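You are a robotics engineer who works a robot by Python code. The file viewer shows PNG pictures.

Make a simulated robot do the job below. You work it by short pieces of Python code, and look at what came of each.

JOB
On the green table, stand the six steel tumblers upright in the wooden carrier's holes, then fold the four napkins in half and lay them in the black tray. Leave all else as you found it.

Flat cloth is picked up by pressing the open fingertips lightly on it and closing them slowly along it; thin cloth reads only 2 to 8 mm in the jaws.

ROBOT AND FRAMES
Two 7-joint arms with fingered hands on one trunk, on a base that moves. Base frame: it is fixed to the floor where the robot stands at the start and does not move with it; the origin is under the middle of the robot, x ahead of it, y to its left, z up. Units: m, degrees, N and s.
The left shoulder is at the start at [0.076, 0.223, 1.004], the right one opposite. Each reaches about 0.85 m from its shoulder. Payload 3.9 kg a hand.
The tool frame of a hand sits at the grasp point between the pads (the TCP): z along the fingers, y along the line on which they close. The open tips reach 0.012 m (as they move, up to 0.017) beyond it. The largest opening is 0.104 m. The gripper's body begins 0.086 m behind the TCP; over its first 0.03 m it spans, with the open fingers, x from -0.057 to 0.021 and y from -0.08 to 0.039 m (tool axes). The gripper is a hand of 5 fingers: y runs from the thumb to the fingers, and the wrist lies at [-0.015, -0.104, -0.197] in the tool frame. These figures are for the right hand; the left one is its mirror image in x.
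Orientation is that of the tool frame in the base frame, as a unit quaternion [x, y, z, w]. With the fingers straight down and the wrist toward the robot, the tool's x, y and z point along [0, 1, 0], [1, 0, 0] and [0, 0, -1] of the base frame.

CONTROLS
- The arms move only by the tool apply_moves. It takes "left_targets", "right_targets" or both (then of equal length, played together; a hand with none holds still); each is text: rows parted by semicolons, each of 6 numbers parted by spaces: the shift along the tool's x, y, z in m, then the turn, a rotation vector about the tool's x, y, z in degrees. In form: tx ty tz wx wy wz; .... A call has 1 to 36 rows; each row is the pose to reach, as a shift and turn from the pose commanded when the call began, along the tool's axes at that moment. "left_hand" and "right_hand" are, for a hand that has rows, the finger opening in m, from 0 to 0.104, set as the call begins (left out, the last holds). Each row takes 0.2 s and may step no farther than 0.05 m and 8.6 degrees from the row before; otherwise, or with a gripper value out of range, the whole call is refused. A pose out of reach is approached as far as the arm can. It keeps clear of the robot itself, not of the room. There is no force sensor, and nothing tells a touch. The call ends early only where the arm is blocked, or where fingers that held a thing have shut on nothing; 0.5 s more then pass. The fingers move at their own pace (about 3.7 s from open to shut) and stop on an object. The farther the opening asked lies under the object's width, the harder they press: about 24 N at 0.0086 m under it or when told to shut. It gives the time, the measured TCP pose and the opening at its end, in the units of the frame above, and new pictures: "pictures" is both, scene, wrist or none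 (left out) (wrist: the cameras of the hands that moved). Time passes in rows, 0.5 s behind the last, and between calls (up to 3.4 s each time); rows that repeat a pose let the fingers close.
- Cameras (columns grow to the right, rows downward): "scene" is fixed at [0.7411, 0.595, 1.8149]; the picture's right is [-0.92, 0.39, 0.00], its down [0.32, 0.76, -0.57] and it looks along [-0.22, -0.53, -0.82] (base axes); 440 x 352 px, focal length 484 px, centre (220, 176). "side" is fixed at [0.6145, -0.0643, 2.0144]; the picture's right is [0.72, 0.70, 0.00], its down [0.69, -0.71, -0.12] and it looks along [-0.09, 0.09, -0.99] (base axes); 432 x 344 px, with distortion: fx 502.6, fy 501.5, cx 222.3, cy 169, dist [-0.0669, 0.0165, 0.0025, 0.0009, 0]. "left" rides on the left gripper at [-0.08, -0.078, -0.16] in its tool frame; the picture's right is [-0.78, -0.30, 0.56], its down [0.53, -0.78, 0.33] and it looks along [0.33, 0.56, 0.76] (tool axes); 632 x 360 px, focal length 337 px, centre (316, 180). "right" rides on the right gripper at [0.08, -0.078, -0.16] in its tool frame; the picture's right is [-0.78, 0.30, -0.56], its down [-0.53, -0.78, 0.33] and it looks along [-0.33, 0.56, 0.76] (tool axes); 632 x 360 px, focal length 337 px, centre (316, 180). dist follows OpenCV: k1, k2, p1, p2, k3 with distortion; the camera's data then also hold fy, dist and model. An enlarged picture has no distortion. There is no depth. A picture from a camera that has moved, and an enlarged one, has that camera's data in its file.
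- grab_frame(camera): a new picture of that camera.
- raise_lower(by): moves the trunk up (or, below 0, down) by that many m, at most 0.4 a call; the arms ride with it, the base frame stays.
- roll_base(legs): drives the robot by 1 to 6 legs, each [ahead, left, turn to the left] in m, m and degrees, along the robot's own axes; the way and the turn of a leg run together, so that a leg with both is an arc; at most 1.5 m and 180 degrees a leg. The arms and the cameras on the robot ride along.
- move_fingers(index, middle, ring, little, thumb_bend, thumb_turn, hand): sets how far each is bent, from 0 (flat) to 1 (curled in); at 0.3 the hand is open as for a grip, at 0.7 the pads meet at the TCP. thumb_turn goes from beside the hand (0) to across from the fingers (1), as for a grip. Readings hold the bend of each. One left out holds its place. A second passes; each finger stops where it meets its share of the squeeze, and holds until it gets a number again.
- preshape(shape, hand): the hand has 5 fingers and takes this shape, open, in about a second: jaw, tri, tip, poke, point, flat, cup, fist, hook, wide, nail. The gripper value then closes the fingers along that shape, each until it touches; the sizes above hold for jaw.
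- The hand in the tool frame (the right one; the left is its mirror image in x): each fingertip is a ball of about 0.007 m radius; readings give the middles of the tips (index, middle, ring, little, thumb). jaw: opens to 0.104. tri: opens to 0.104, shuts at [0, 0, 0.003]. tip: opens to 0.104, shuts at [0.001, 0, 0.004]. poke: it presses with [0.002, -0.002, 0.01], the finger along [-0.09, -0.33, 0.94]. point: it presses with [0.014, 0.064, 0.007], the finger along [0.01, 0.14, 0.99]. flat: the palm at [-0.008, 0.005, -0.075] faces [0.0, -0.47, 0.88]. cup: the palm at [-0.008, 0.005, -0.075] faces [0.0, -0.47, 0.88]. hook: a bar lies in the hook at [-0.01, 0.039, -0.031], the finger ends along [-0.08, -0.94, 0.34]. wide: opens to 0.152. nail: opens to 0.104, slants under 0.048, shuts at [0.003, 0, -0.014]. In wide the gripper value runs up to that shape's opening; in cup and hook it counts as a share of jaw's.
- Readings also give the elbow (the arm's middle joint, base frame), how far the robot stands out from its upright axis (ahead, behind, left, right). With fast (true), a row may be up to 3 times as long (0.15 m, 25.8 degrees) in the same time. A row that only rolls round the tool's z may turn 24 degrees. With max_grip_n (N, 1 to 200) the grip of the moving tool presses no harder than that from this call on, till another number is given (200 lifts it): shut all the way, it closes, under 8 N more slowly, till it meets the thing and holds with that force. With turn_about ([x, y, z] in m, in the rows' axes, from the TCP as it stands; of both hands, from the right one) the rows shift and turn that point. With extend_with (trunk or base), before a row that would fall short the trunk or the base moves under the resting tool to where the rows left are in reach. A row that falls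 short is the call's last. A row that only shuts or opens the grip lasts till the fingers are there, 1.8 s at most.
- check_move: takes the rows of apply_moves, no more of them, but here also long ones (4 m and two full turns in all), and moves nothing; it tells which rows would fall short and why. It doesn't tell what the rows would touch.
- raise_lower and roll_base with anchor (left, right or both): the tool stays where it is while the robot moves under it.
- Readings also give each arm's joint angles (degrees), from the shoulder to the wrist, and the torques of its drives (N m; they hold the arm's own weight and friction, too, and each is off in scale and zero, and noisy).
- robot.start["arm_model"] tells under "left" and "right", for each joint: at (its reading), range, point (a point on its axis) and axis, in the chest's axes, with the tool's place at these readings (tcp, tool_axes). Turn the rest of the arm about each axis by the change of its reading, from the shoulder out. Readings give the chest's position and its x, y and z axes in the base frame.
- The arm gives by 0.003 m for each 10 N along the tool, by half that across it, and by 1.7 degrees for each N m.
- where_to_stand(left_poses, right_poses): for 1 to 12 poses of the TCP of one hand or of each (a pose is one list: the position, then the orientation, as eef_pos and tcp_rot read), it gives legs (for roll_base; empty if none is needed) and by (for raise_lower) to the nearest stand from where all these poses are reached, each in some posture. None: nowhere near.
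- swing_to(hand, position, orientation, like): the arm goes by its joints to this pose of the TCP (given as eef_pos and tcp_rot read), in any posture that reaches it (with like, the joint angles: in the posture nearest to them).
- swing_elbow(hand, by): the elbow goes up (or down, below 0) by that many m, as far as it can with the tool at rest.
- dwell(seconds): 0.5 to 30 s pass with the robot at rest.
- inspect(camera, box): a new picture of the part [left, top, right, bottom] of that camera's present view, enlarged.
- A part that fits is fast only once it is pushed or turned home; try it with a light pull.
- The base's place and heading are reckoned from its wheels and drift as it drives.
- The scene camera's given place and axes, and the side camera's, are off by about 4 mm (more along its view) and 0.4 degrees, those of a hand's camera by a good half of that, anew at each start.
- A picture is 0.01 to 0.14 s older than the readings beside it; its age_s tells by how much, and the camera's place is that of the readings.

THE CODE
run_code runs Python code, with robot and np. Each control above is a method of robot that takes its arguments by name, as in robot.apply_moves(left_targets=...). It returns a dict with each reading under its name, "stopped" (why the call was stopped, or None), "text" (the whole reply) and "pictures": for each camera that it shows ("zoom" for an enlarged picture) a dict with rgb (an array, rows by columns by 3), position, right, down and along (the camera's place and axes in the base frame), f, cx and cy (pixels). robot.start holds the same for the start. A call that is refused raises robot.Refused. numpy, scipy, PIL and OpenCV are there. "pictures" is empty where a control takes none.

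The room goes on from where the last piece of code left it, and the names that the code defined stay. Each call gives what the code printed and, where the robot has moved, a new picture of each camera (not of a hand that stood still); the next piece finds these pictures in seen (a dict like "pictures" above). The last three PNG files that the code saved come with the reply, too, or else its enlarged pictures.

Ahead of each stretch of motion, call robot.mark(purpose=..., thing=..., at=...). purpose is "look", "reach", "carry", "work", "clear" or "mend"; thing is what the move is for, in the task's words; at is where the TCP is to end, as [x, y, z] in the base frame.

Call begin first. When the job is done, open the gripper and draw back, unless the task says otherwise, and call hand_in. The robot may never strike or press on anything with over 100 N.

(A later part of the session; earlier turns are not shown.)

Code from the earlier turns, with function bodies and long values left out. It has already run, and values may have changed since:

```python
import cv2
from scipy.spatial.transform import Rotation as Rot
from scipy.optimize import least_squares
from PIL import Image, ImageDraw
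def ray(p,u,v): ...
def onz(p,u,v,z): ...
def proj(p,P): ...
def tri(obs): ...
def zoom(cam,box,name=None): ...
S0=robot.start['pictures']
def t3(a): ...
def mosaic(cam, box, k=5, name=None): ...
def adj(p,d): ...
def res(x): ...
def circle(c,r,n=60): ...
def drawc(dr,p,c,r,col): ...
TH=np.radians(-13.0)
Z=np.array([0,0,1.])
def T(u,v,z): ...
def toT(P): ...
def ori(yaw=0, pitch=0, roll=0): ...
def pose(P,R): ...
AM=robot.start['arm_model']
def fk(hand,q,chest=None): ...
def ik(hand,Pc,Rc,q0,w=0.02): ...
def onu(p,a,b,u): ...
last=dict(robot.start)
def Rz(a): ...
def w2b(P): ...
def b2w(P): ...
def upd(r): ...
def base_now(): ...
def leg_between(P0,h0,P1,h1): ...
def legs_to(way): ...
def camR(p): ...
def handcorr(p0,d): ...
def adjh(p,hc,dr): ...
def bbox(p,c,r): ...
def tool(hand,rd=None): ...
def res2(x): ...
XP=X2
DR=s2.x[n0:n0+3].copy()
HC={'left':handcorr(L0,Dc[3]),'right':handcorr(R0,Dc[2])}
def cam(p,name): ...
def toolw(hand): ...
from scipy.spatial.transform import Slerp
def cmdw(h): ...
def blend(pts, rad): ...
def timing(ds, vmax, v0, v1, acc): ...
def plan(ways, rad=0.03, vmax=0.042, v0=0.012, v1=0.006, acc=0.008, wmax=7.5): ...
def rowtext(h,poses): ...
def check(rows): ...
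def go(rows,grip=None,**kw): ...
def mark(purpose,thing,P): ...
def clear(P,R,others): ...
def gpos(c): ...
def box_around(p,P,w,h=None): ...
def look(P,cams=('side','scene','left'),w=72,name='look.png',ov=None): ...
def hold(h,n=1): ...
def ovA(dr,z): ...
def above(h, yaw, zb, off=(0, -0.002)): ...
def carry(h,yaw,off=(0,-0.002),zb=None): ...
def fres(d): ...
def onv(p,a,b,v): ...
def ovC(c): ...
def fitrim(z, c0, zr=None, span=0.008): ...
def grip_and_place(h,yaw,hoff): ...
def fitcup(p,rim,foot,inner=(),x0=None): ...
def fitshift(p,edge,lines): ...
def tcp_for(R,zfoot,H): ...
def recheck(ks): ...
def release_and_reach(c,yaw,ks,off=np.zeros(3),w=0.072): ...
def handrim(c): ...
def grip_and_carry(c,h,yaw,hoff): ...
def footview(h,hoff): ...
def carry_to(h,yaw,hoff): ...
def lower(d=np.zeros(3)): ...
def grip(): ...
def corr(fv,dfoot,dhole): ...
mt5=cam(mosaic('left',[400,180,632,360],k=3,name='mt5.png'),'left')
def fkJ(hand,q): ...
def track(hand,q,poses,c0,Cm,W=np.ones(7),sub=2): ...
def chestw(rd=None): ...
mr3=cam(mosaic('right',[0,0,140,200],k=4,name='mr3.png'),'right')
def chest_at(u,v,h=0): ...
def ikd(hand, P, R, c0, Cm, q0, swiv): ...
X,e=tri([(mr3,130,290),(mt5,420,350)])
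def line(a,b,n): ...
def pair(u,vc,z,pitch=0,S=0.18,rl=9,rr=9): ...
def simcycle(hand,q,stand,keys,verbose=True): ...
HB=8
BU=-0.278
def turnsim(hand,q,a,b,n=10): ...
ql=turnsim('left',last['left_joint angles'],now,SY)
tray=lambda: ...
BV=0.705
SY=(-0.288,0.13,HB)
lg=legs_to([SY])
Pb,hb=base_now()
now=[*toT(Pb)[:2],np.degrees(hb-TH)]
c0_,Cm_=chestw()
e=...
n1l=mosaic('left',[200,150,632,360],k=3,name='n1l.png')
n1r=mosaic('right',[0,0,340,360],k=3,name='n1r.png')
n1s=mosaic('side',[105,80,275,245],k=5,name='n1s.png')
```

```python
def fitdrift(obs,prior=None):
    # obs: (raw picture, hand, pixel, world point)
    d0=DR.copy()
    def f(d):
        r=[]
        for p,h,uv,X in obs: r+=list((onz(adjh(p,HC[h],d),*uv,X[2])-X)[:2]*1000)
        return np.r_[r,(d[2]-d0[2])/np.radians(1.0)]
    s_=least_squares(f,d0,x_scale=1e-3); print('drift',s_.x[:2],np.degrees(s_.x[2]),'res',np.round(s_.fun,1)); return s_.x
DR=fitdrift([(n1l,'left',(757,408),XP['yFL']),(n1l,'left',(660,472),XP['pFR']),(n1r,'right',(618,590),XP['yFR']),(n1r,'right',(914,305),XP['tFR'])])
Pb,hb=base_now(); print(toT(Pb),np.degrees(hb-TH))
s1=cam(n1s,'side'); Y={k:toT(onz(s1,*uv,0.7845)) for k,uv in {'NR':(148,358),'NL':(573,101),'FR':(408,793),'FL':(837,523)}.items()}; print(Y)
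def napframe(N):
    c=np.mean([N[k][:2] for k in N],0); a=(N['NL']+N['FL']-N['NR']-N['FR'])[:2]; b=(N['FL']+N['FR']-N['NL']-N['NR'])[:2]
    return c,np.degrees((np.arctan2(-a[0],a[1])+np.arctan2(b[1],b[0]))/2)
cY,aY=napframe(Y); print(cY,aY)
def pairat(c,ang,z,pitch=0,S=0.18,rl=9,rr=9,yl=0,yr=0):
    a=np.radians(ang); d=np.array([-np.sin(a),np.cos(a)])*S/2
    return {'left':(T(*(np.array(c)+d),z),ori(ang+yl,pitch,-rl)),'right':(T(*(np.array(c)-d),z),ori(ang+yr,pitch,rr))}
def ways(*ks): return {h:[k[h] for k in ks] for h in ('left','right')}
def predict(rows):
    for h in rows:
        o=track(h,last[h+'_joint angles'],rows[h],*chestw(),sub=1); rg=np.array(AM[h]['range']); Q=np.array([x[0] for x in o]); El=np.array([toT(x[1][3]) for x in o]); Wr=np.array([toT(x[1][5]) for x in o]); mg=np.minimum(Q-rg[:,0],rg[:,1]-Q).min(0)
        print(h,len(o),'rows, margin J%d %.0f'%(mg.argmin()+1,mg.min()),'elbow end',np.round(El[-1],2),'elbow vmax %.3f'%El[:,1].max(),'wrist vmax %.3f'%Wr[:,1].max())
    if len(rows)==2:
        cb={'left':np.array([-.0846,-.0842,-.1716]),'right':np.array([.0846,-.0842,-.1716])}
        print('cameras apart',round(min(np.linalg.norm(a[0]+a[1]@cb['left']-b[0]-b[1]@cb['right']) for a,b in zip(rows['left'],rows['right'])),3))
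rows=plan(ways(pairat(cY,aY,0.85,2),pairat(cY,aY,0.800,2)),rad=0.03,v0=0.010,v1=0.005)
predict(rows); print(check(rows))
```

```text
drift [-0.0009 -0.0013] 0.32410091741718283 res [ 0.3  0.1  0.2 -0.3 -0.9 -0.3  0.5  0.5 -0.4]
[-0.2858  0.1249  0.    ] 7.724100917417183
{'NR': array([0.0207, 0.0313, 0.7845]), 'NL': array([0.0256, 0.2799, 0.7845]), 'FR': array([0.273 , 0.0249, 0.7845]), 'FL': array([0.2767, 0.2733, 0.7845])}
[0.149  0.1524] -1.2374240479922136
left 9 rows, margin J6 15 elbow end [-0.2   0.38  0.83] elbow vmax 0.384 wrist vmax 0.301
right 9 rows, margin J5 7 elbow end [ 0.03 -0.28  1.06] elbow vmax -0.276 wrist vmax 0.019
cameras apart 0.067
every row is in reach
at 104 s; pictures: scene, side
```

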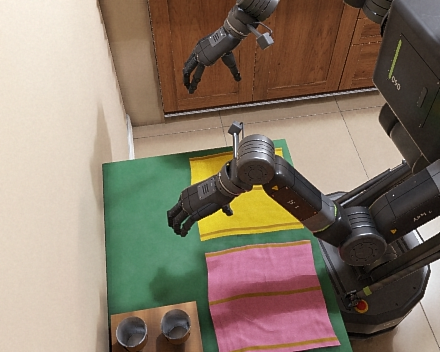

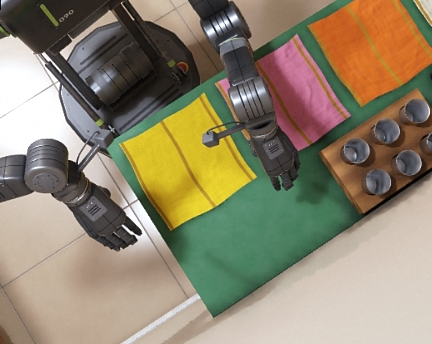

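```python
WO=0.056
mark('reach','yellow napkin',T(*cY,0.79))
r=go(rows,{'left':WO,'right':WO},max_grip_n=10)
def tips(h):
    P,R=toolw(h); return np.array([toT(P+R@np.array(t)) for t in last[h+'_fingertips']])
for h in ('left','right'): print(h,'\n',tips(h),last[h+'_joint torques'])
```

```text
left 9 rows; at [0.1498 0.2428 0.8001] off [-1.   0.7  0.1] deg 0.31 w 0.0556 q [24.0, 16.8, -35.2, 117.0, 12.8, -84.6, 36.3] elbow [-0.176  0.45   0.847]
right 9 rows; at [0.1467 0.063  0.8009] off [-0.2  0.7  0.9] deg 0.14 w 0.056 q [74.4, 45.2, -100.3, 126.7, -156.4, 77.8, -74.3] elbow [ 0.033 -0.275  1.054]
["left joints allow a turn about the tool's z of: [220.0, -60.0]", "right joints allow a turn about the tool's z of: [290.0, -70.0]"]
left 
 [[0.1843 0.2354 0.7989]
 [0.1852 0.2524 0.7962]
 [0.1869 0.2686 0.7978]
 [0.1873 0.2862 0.8067]
 [0.1148 0.2436 0.7954]] [12.84, -0.56, 3.02, 7.61, -0.24, 0.61, -0.02]
right 
 [[0.1819 0.0687 0.7986]
 [0.1811 0.0512 0.7969]
 [0.1823 0.0354 0.7982]
 [0.1833 0.0185 0.8074]
 [0.1115 0.0639 0.7973]] [12.46, 0.56, 5.58, 3.93, -0.92, 0.14, 0.04]
at 107 s; pictures: scene, right, left, side
```

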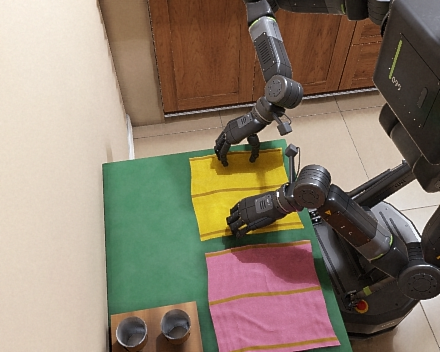

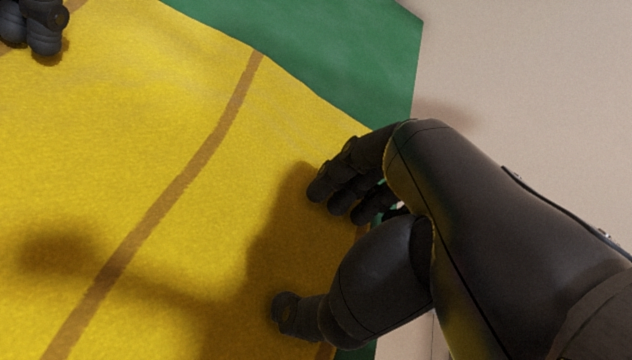

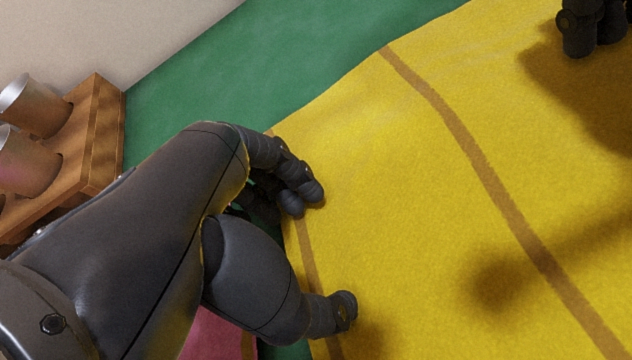

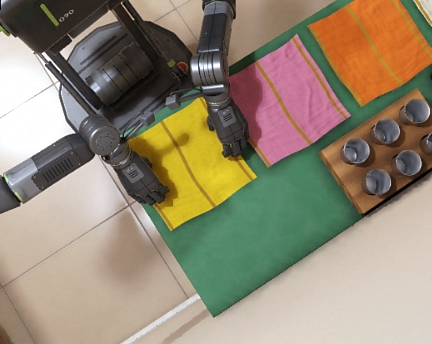

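```python
def shift(d,n=1,hs=('left','right')):
    out={}
    for h in hs:
        P,R=cmdw(h); dd=d[h] if isinstance(d,dict) else d
        out[h]=[(P+dd*t,R) for t in np.sin(np.arange(1,n+1)/n*np.pi/2)]
    return out
r=go(shift({'left':-0.0095*Z,'right':-0.0105*Z},3))
for h in ('left','right'): print(h,'\n',tips(h),last[h+'_joint torques'])
```

```text
left 3 rows; at [0.1501 0.2427 0.7935] off [-0.7  0.5  3. ] deg 0.2 w 0.0556 q [23.4, 16.9, -35.3, 116.1, 12.5, -83.2, 36.2] elbow [-0.179  0.45   0.846]
right 3 rows; at [0.1459 0.063  0.7934] off [-0.9  0.8  3.9] deg 0.12 w 0.056 q [73.4, 45.1, -100.7, 125.9, -157.6, 77.0, -74.0] elbow [ 0.032 -0.276  1.05 ]
["left joints allow a turn about the tool's z of: [220.0, -60.0]", "right joints allow a turn about the tool's z of: [330.0, -80.0]"]
left 
 [[0.1847 0.2353 0.7924]
 [0.1856 0.2523 0.7896]
 [0.1873 0.2684 0.7911]
 [0.1877 0.2861 0.8   ]
 [0.1151 0.2435 0.7888]] [9.27, 0.54, 2.12, 5.39, -0.08, 0.17, -0.26]
right 
 [[0.1812 0.0687 0.791 ]
 [0.1805 0.0512 0.7894]
 [0.1817 0.0354 0.7907]
 [0.1827 0.0185 0.7998]
 [0.1108 0.0638 0.7898]] [10.53, 1.03, 4.06, 3.14, -0.26, -0.13, -0.1]
at 108 s; pictures: scene, right, left, side
```

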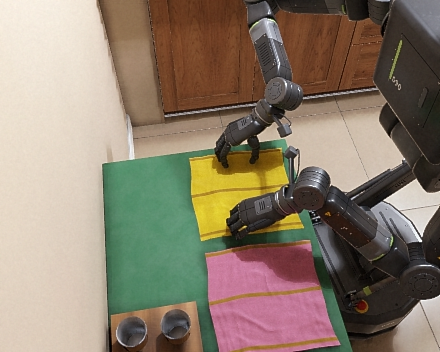

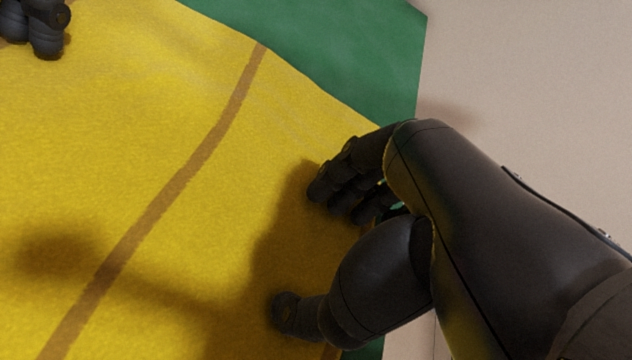

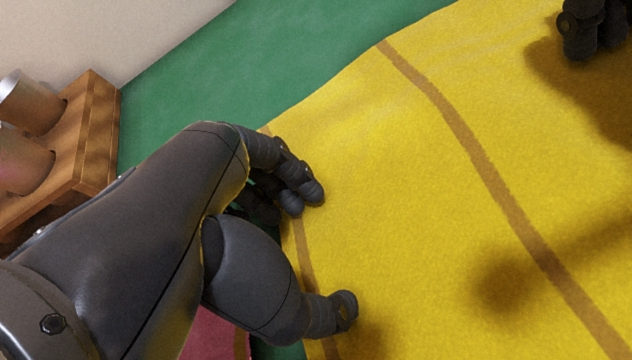

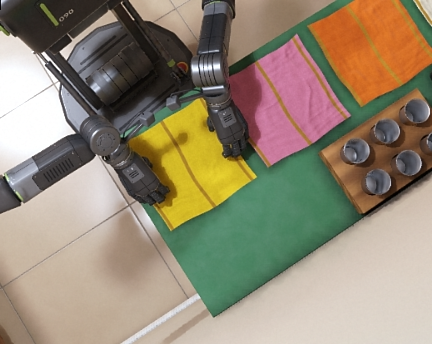

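```python
mark('work','yellow napkin',T(*cY,0.792))
rw={h:[(cmdw(h)[0]+0.001*Z,cmdw(h)[1])]*11 for h in ('left','right')}
r=go(rw,{'left':0.0,'right':0.0},max_grip_n=10)
for h in ('left','right'): print(h,'\n',tips(h),last[h+'_joint torques'])
def sheet(ims,name,cols=2):
    ims=[Image.fromarray(i) if isinstance(i,np.ndarray) else i for i in ims]; w=max(i.width for i in ims); h=max(i.height for i in ims)
    S_=Image.new('RGB',(w*cols,h*((len(ims)+cols-1)//cols)))
    for k,i in enumerate(ims): S_.paste(i,((k%cols)*w,(k//cols)*h))
    S_.save(name)
a=mosaic('side',[105,80,275,245],k=4); b=mosaic('scene',[175,125,325,255],k=4)
sheet([a['rgb'],b['rgb']],'fix.png')
sheet([zoom('right',[130,130,480,330])['rgb'],zoom('left',[150,130,500,330])['rgb']],'hands.png')
```

```text
left 11 rows; at [0.1507 0.2424 0.7942] off [-0.2  0.1  2.7] deg 0.39 w 0.0 q [23.4, 16.9, -35.4, 116.3, 12.4, -83.1, 36.2] elbow [-0.179  0.45   0.846]
right 11 rows; at [0.1473 0.0635 0.7947] off [0.5 1.  4.2] deg 0.2 w 0.0 q [73.5, 45.0, -100.6, 126.0, -157.8, 77.1, -74.0] elbow [ 0.031 -0.275  1.05 ]
["left joints allow a turn about the tool's z of: [220.0, -60.0]", "right joints allow a turn about the tool's z of: [290.0, -80.0]"]
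left 
 [[0.1497 0.2361 0.7919]
 [0.1576 0.2526 0.7899]
 [0.1518 0.2695 0.7907]
 [0.1538 0.2861 0.7996]
 [0.141  0.2418 0.7905]] [8.95, 0.26, 2.04, 5.94, -0.11, -0.53, -0.16]
right 
 [[0.1495 0.0699 0.7918]
 [0.1591 0.0527 0.7881]
 [0.146  0.0368 0.7894]
 [0.1483 0.0202 0.8001]
 [0.136  0.064  0.79  ]] [9.37, 1.55, 3.03, 3.47, 0.45, 0.1, -0.12]
at 112 s; pictures: scene, right, left, side, fix.png, hands.png
```

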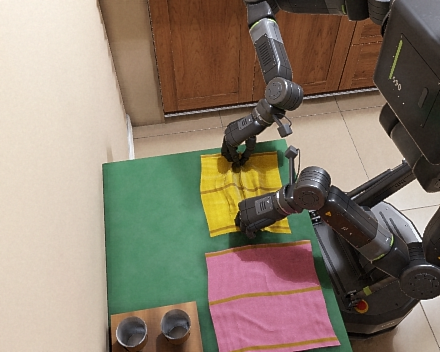

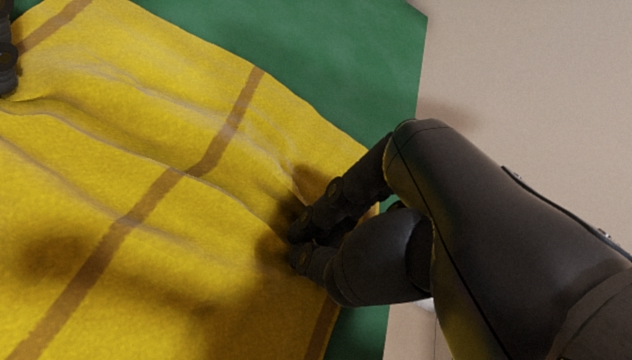

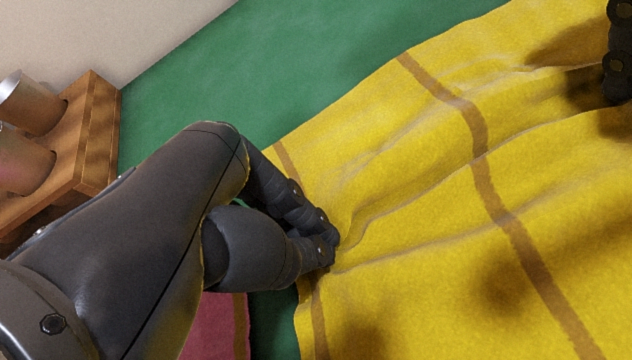

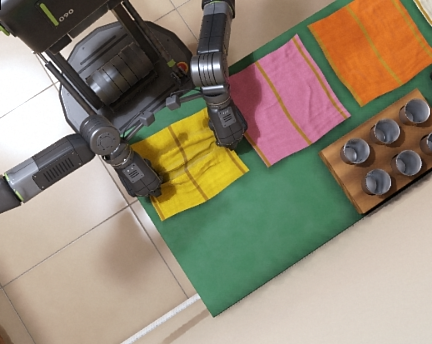

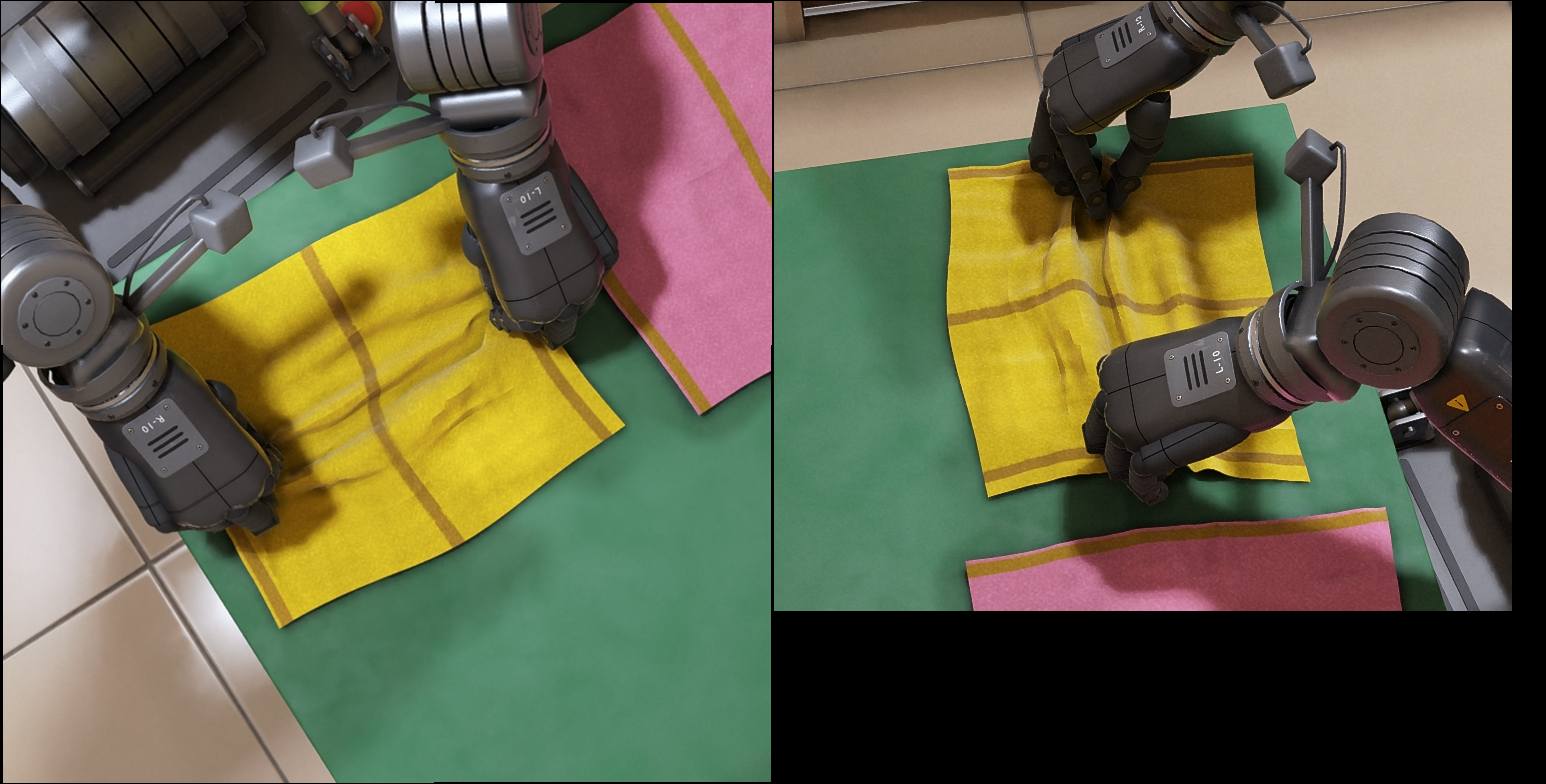

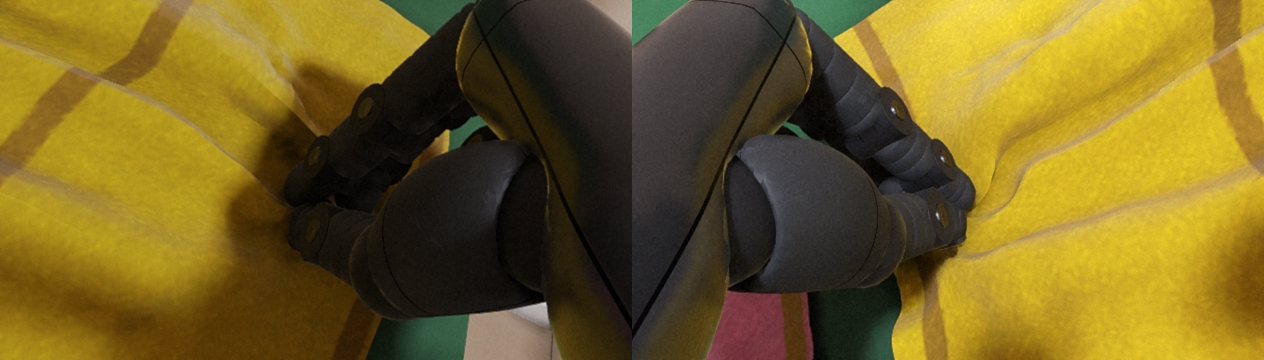

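```python
rows=plan(ways(pairat(cY,aY,0.86,2),pairat(cY+[0.01,0],0,0.94,10)),rad=0.04,vmax=0.022,v0=0.004,v1=0.006,acc=0.003)
predict(rows); t=check(rows); print(t)
mark('work','yellow napkin',T(*cY,0.94)); r=go(rows)
for h in ('left','right'): print(h,last[h+'_fingertips'])
a=mosaic('side',[95,70,275,245],k=4); b=mosaic('scene',[165,95,325,255],k=4)
sheet([a['rgb'],b['rgb']],'fix.png')
```

```text
left 12 rows, margin J6 13 elbow end [-0.11  0.44  0.88] elbow vmax 0.449 wrist vmax 0.290
right 12 rows, margin J5 7 elbow end [ 0.04 -0.29  1.12] elbow vmax -0.276 wrist vmax 0.019
cameras apart 0.067
every row is in reach
left 12 rows; at [0.1578 0.2439 0.9401] off [-0.8  1.7  0.1] deg 0.18 w 0.0 q [37.5, 12.6, -31.4, 127.5, 14.9, -102.3, 37.7] elbow [-0.106  0.438  0.881]
right 12 rows; at [0.1585 0.0635 0.9413] off [-0.2  1.2  1.3] deg 0.35 w 0.0 q [89.3, 47.4, -91.3, 136.7, -143.4, 87.9, -78.8] elbow [ 0.04  -0.284  1.12 ]
["left joints allow a turn about the tool's z of: [240.0, -20.0]", "right joints allow a turn about the tool's z of: [280.0, -60.0]"]
left [[-0.0072, 0.0009, 0.0036], [0.0108, 0.0051, 0.0038], [0.0273, 0.0043, -0.0003], [0.0429, 0.0047, -0.0126], [0.0018, -0.0072, 0.0032]]
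right [[0.007, 0.0012, 0.0042], [-0.011, 0.0089, 0.0034], [-0.0264, 0.0003, 0.0006], [-0.0418, 0.003, -0.0119], [-0.003, -0.002, 0.0015]]
at 116 s; pictures: scene, right, left, side, fix.png
```

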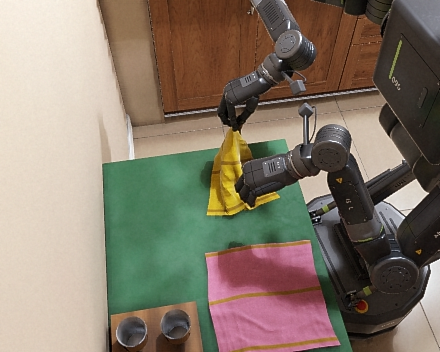

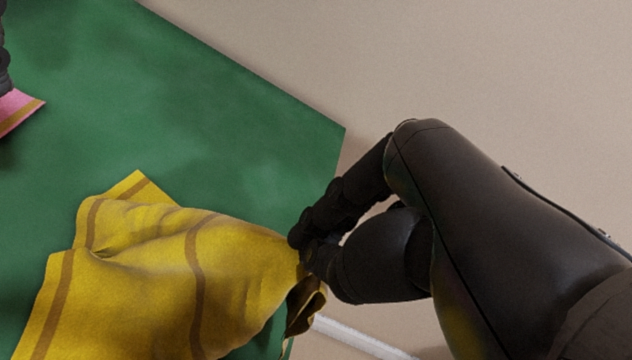

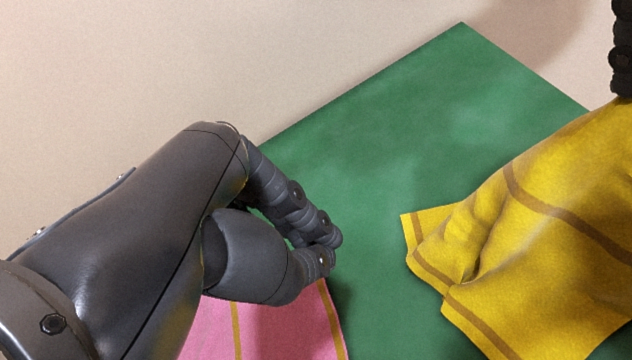

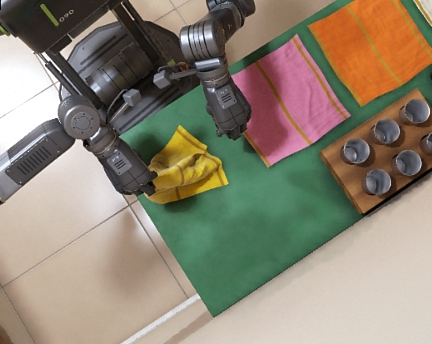

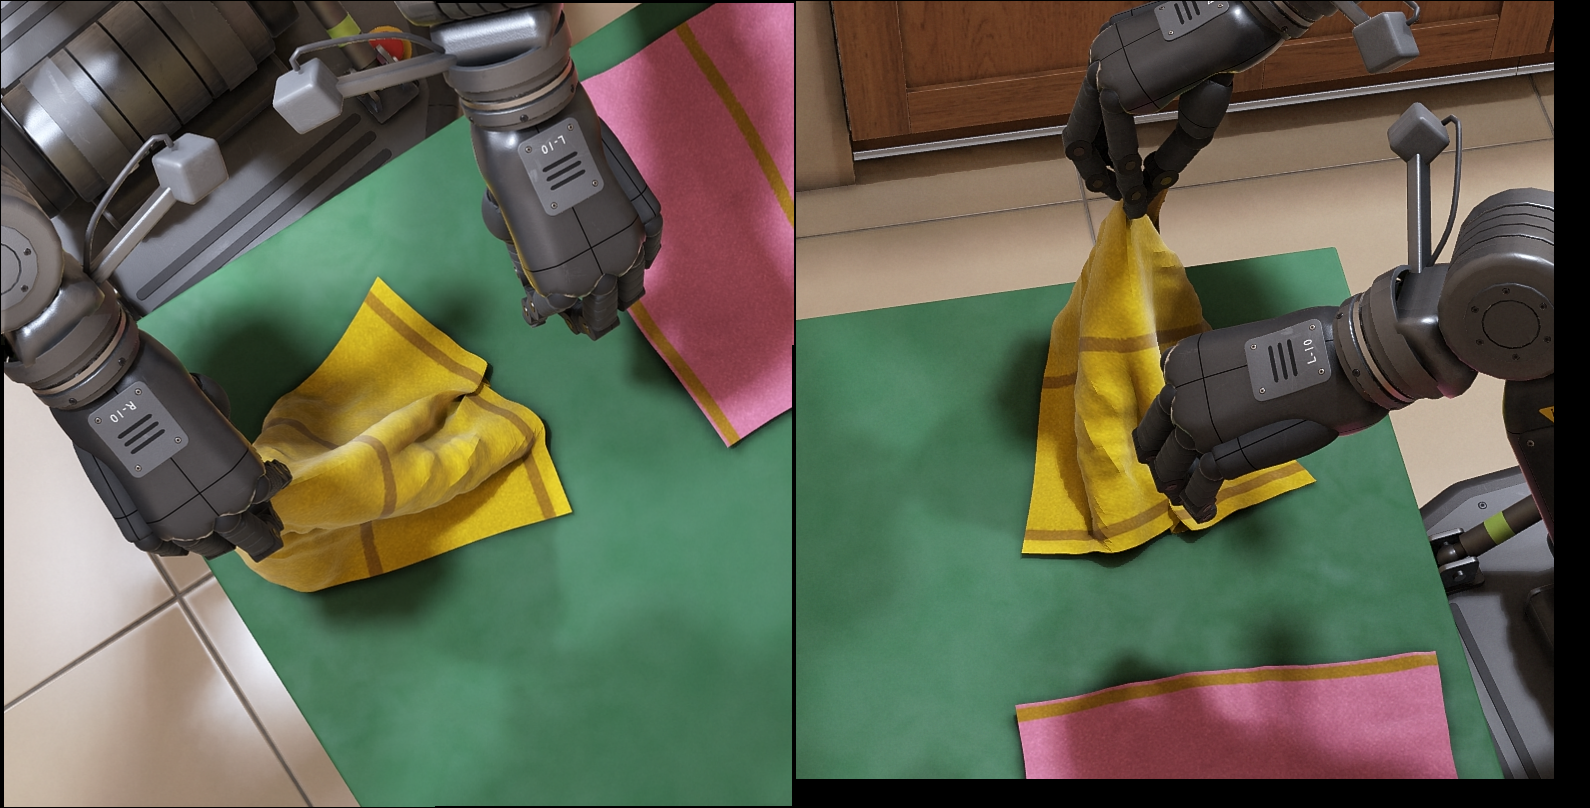

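```python
sheet([zoom('right',[255,200,400,345])['rgb'],zoom('left',[530,20,632,150])['rgb'],zoom('left',[270,200,380,290])['rgb'],zoom('scene',[215,105,260,145])['rgb']],'hands.png')
b=mosaic('right',[0,150,360,360],k=4,name='b.png')
print(last['left_bend'],last['right_bend'])
```

```text
[0.7, 0.71, 0.71, 0.71, 0.7, 1.0] [0.71, 0.7, 0.71, 0.72, 0.71, 1.0]
at 116 s; pictures: hands.png, b.png
```

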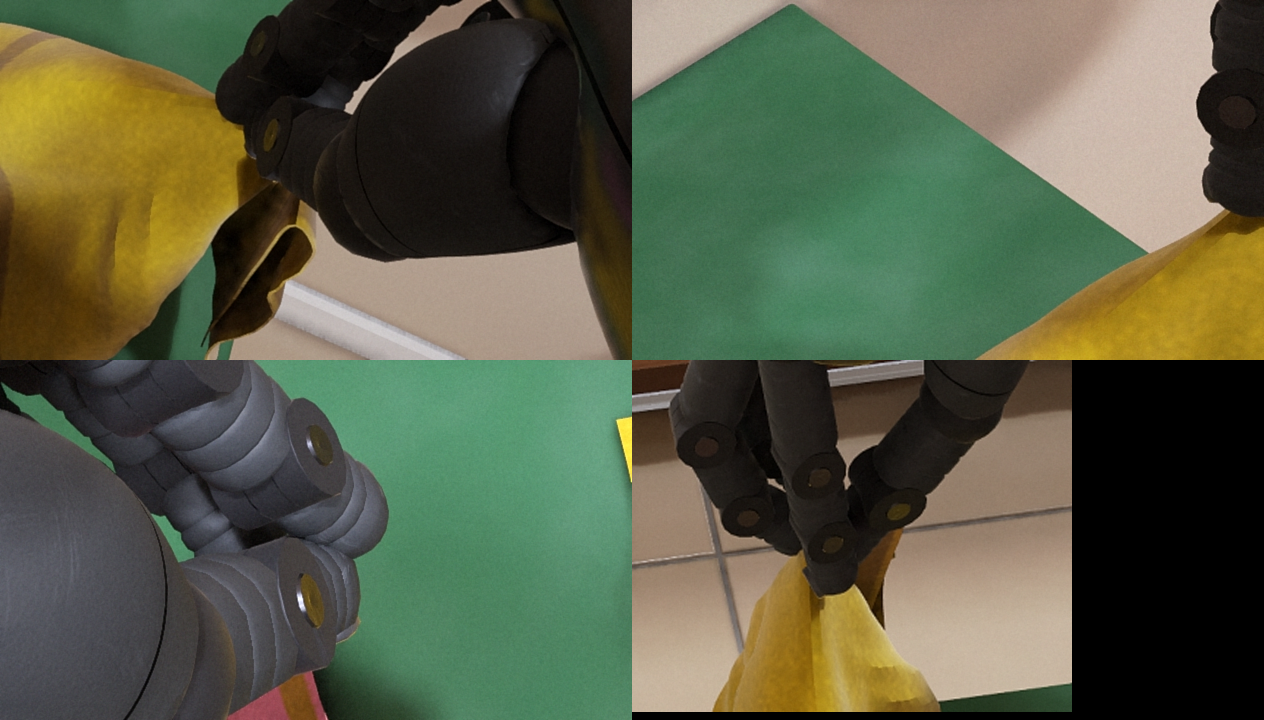

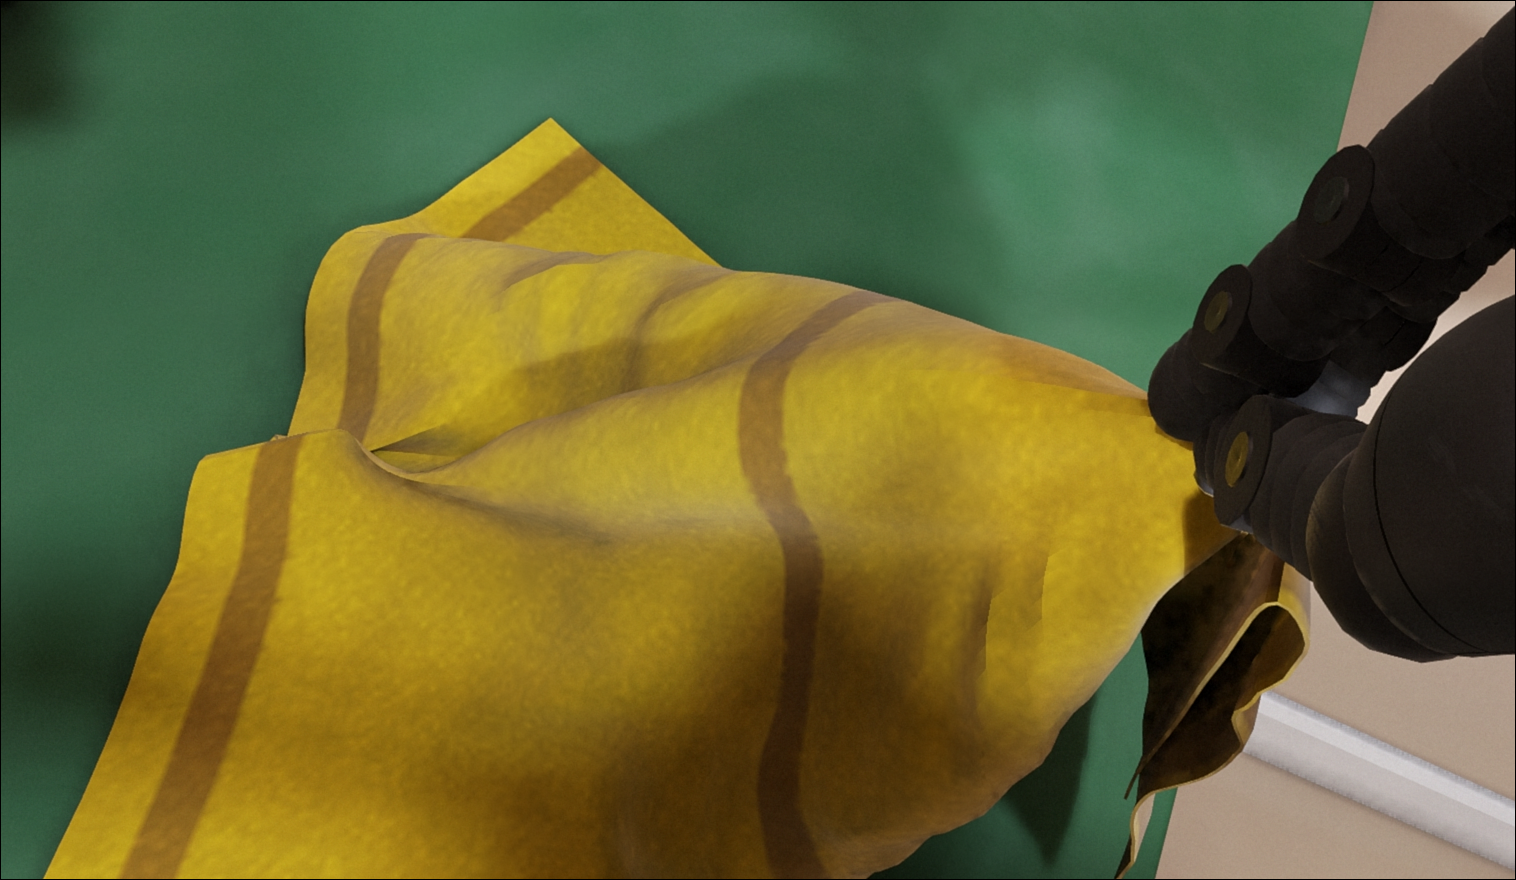

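```python
k1=cam(mosaic('side',[150,115,240,205],k=6),'side'); k2=cam(mosaic('left',[385,150,600,360],k=4),'left'); k3=cam(b,'right')
sheet([k1['rgb'],k2['rgb']],'k.png'); print(k1['rgb'].shape,k2['rgb'].shape)
```

```text
(611, 699, 3) (880, 1064, 3)
at 116 s; pictures: none, as the robot has not moved
```

View /workdir/runs/start0/k.png

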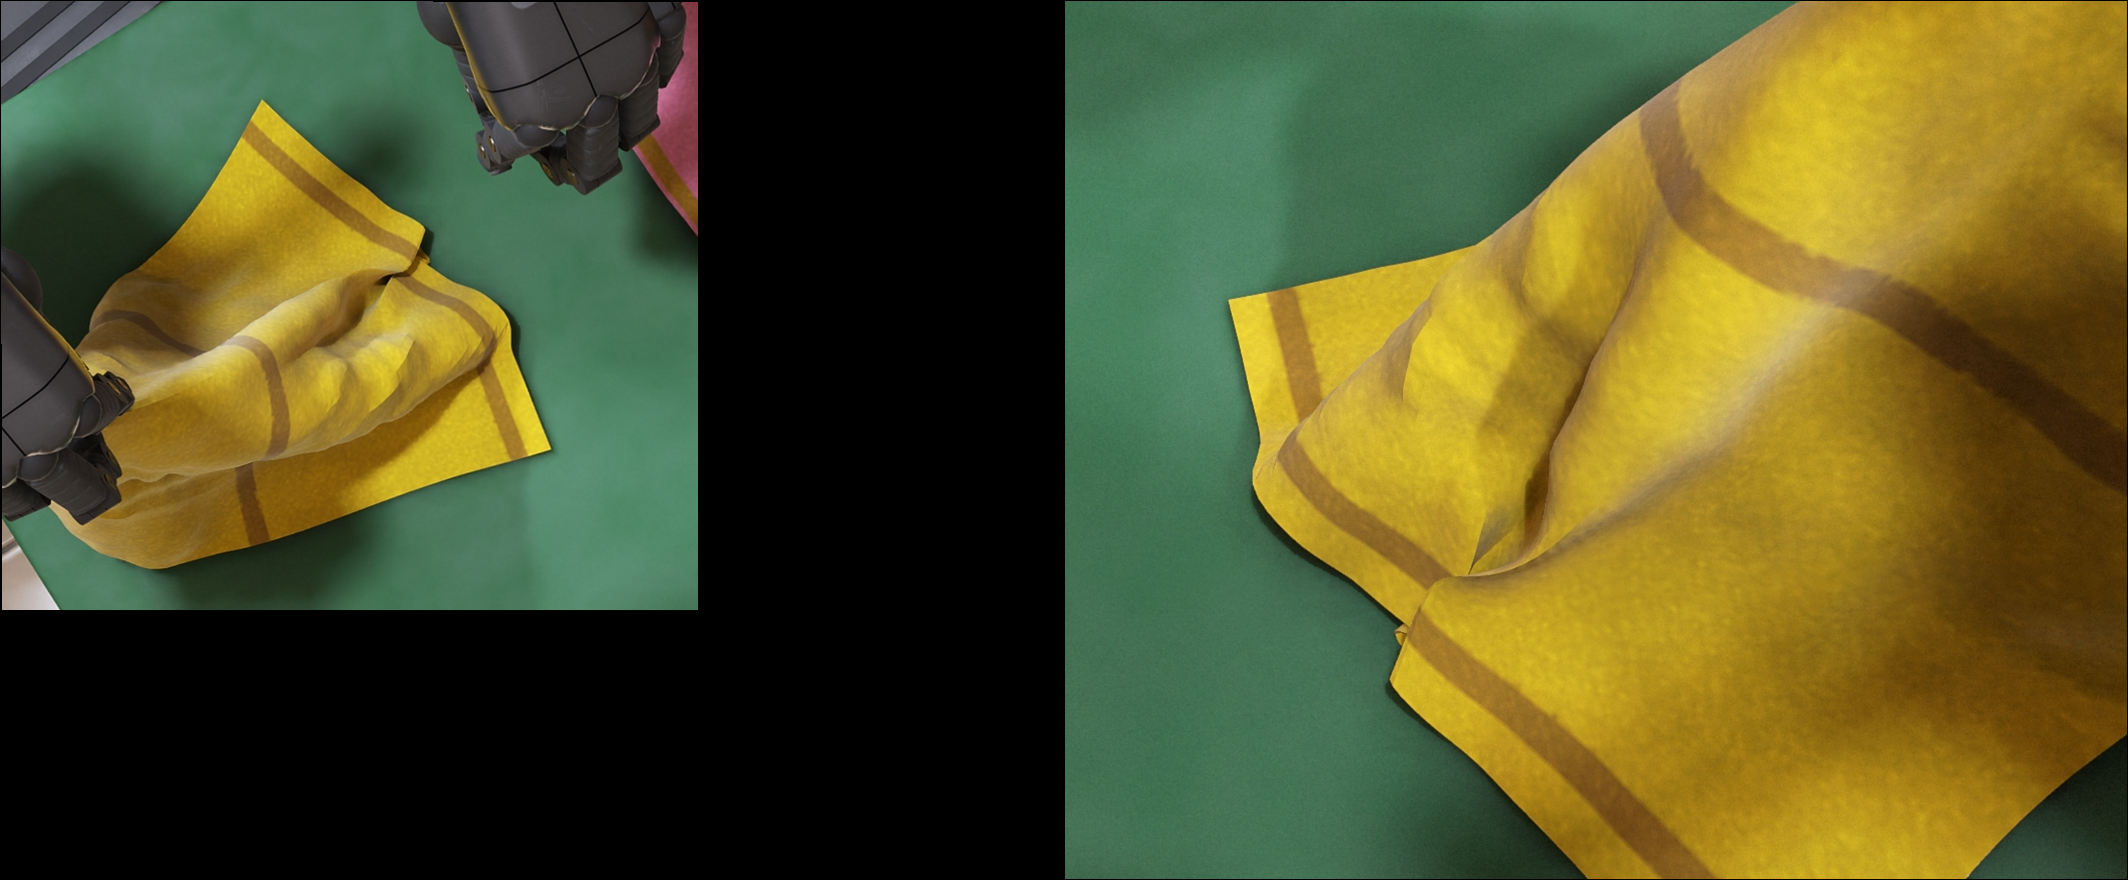

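```python
o=1064
for n,obs in {'FL':[(k1,551,449),(k2,1229-o,299),(k3,551,117)],'pleat loop':[(k1,428,259),(k2,1400-o,632),(k3,277,436)],'top crease':[(k1,425,230),(k2,1390-o,682),(k3,200,459)],
 'valley':[(k1,392,277),(k2,1470-o,573),(k3,368,451)],'hump stripe':[(k1,493,337),(k2,1287-o,450),(k3,385,245)],'mid stripe top':[(k1,240,341),(k2,1860-o,290),(k3,795,520)]}.items():
    X,e=tri(obs); print(n,toT(X),e)
print('NL',toT(onz(k1,262,100,0.784)))
print(tips('right'))
```

```text
FL [0.2526 0.2054 0.7842] [0.0002, 0.0009, 0.0011]
pleat loop [0.1575 0.2054 0.7847] [0.0004, 0.0009, 0.0009]
top crease [0.147  0.2114 0.7898] [0.0005, 0.001, 0.0015]
valley [0.1576 0.1871 0.7982] [0.0012, 0.0018, 0.0014]
hump stripe [0.2006 0.2101 0.7945] [0.0007, 0.0025, 0.0031]
mid stripe top [0.1536 0.1143 0.859 ] [0.0075, 0.0038, 0.0037]
NL [0.062  0.1838 0.784 ]
[[0.1602 0.071  0.9385]
 [0.1681 0.0531 0.9379]
 [0.1595 0.0375 0.9367]
 [0.1603 0.0203 0.947 ]
 [0.1568 0.0607 0.939 ]]
at 116 s; pictures: none, as the robot has not moved
```

```python
mark('mend','yellow napkin',T(0.160,0.188,0.7925))
r=upd(robot.preshape(shape='tip',hand='left')); print(last['left_fingertips'],last['left_gripper_width'])
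Rl=ori(-5,0,-9); Rr=ori(0,5,9)
w={'left':[(T(0.160,0.20,0.87),Rl),(T(0.160,0.188,0.83),Rl),(T(0.160,0.188,0.803),Rl)],'right':[(T(0.156,0.03,0.89),Rr),(T(0.155,0.016,0.855),Rr),(T(0.155,0.012,0.84),Rr)]}
rows=plan(w,rad=0.02,vmax=0.016,v0=0.006,v1=0.004,acc=0.003); predict(rows); t=check(rows); print(t)
if t.startswith('every'):
    r=go(rows,{'left':0.034}); print(tips('left'),last['left_joint torques'])
def views(P=None,name='fix.png'):
    P=toolw('left')[0] if P is None else P
    ims=[]
    for c in ('side','scene'):
        ims.append(mosaic(c,box_around(cam(S0[c],c),P,130,104),k=5)['rgb'])
    ims+= [zoom('left',[215,150,465,310])['rgb'],zoom('right',[60,0,440,330])['rgb']]
    sheet(ims,name)
views(T(0.16,0.12,0.8))
```

```text
[[-0.0021, 0.054, 0.0042], [0.0086, -0.0064, -0.0435], [0.0256, -0.0085, -0.0529], [0.0361, -0.0087, -0.0584], [0.0004, -0.0583, 0.0016]] 0.0976
left 12 rows, margin J6 14 elbow end [-0.14  0.41  0.85] elbow vmax 0.435 wrist vmax 0.285
right 12 rows, margin J4 8 elbow end [-0.01 -0.33  1.08] elbow vmax -0.289 wrist vmax 0.014
cameras apart 0.065
every row is in reach
left 12 rows; at [0.1587 0.1893 0.8023] off [-1.   1.6 -0.7] deg 0.19 w 0.0364 q [30.9, 12.6, -42.8, 111.3, 14.0, -86.2, 39.6] elbow [-0.138  0.43   0.858]
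right 12 rows; at [0.154  0.0121 0.841 ] off [-1.   0.4  1. ] deg 0.27 w 0.0 q [77.4, 57.2, -98.0, 133.2, -155.3, 73.8, -80.6] elbow [-0.004 -0.327  1.081]
["left joints allow a turn about the tool's z of: [220.0, -50.0]", "right joints allow a turn about the tool's z of: [290.0, -60.0]"]
[[0.1822 0.1861 0.7977]
 [0.1557 0.2062 0.8468]
 [0.1553 0.2231 0.8532]
 [0.1541 0.2353 0.858 ]
 [0.1337 0.1908 0.7992]] [13.75, -1.38, 3.25, 7.46, -0.24, 0.58, -0.03]
at 119 s; pictures: scene, right, left, side, fix.png
```

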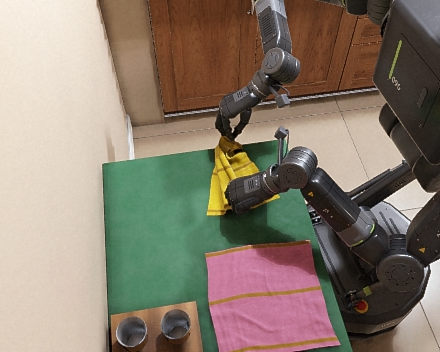

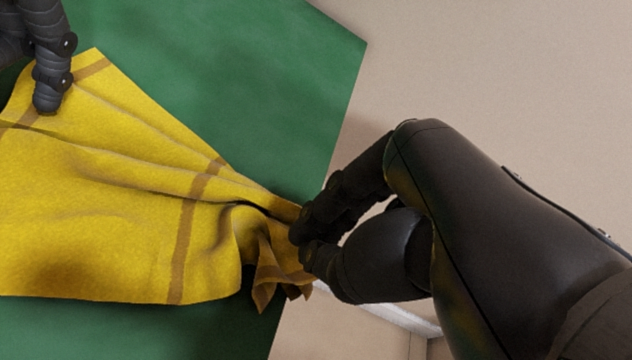

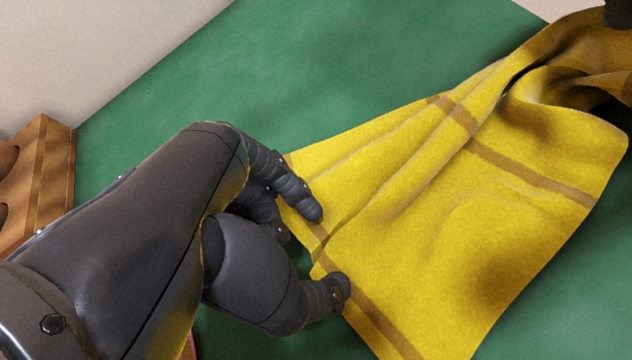

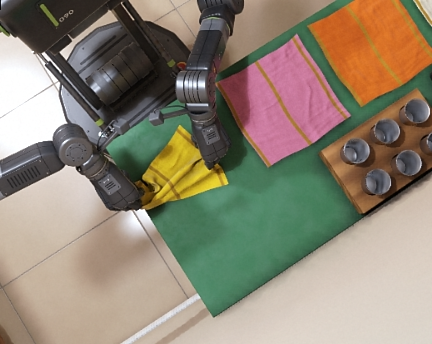

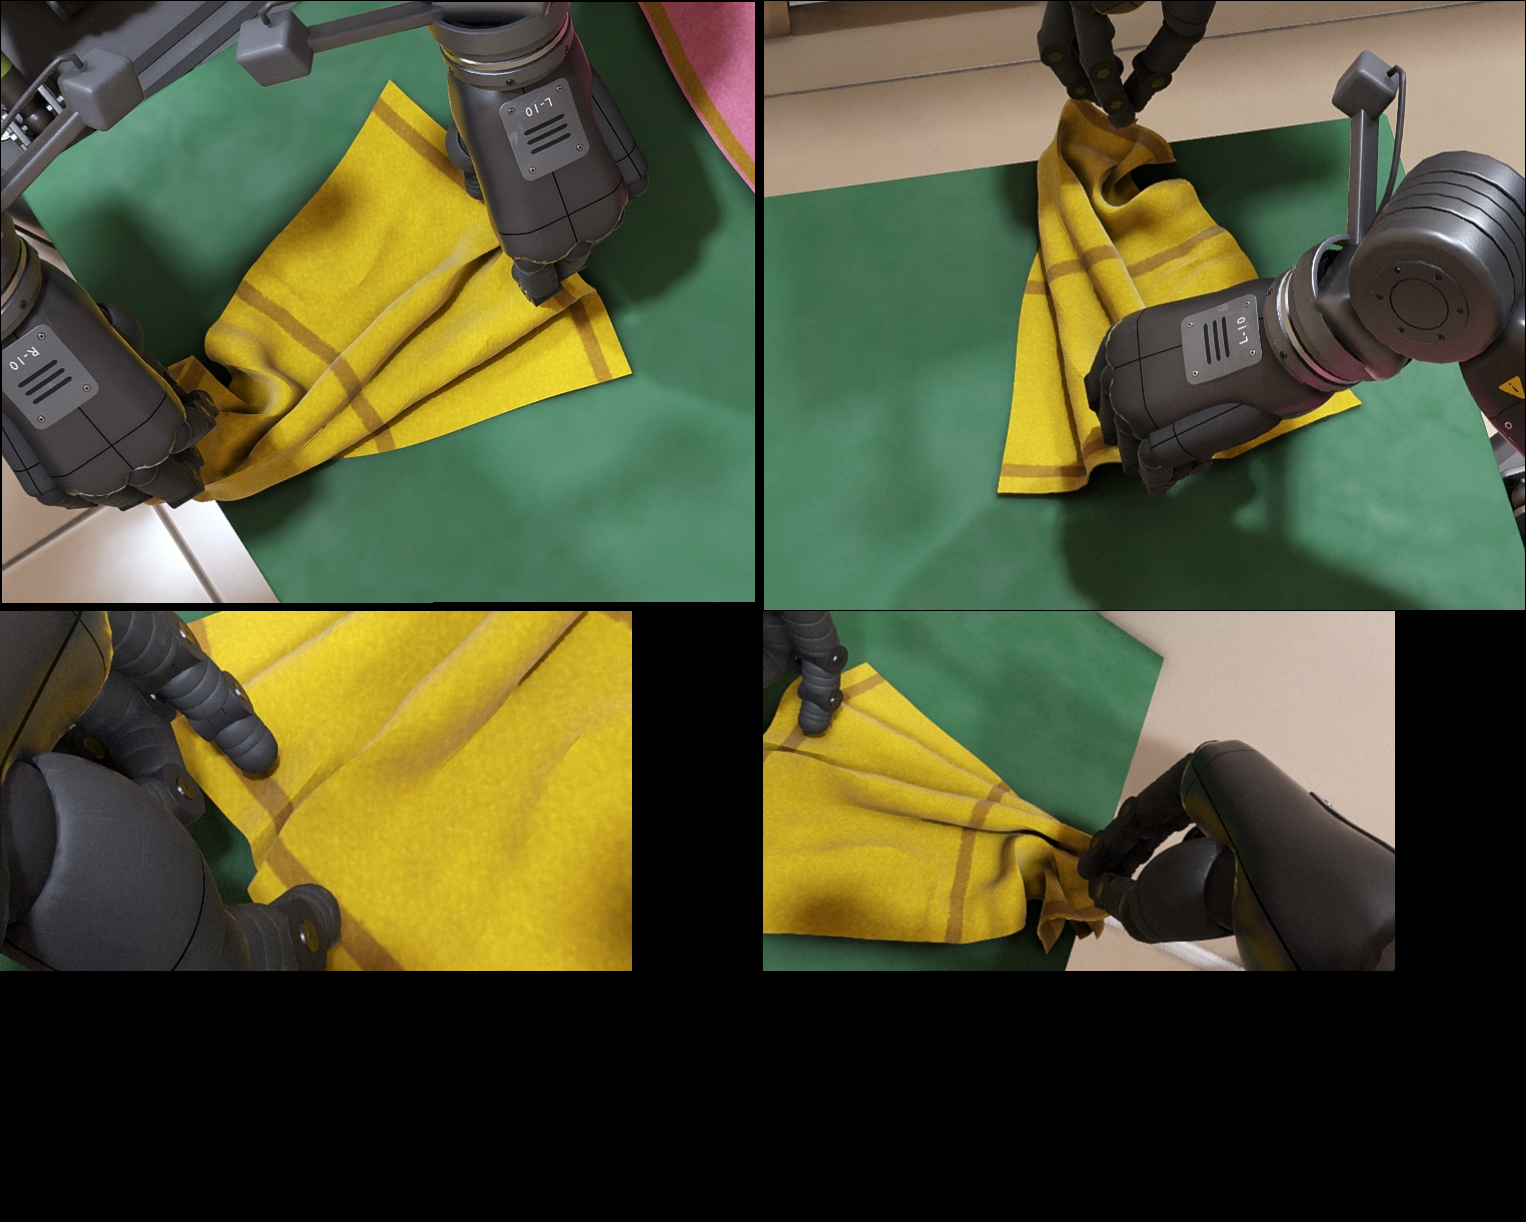

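```python
g1=cam(mosaic('right',[200,150,380,330],k=5),'right'); g2=cam(mosaic('left',[470,0,632,170],k=5),'left'); g3=cam(zoom('scene',[200,115,265,175]),'scene')
sheet([g1['rgb'],g2['rgb'],cv2.resize(g3['rgb'],None,fx=2,fy=2,interpolation=cv2.INTER_CUBIC)],'k.png'); print(tips('right'),g1['rgb'].shape,g2['rgb'].shape)
```

```text
[[ 0.1575  0.0194  0.8385]
 [ 0.1634  0.0019  0.8366]
 [ 0.1571 -0.0138  0.8359]
 [ 0.1582 -0.0317  0.8463]
 [ 0.1517  0.0094  0.838 ]] (958, 1081, 3) (884, 925, 3)
at 119 s; pictures: none, as the robot has not moved
```

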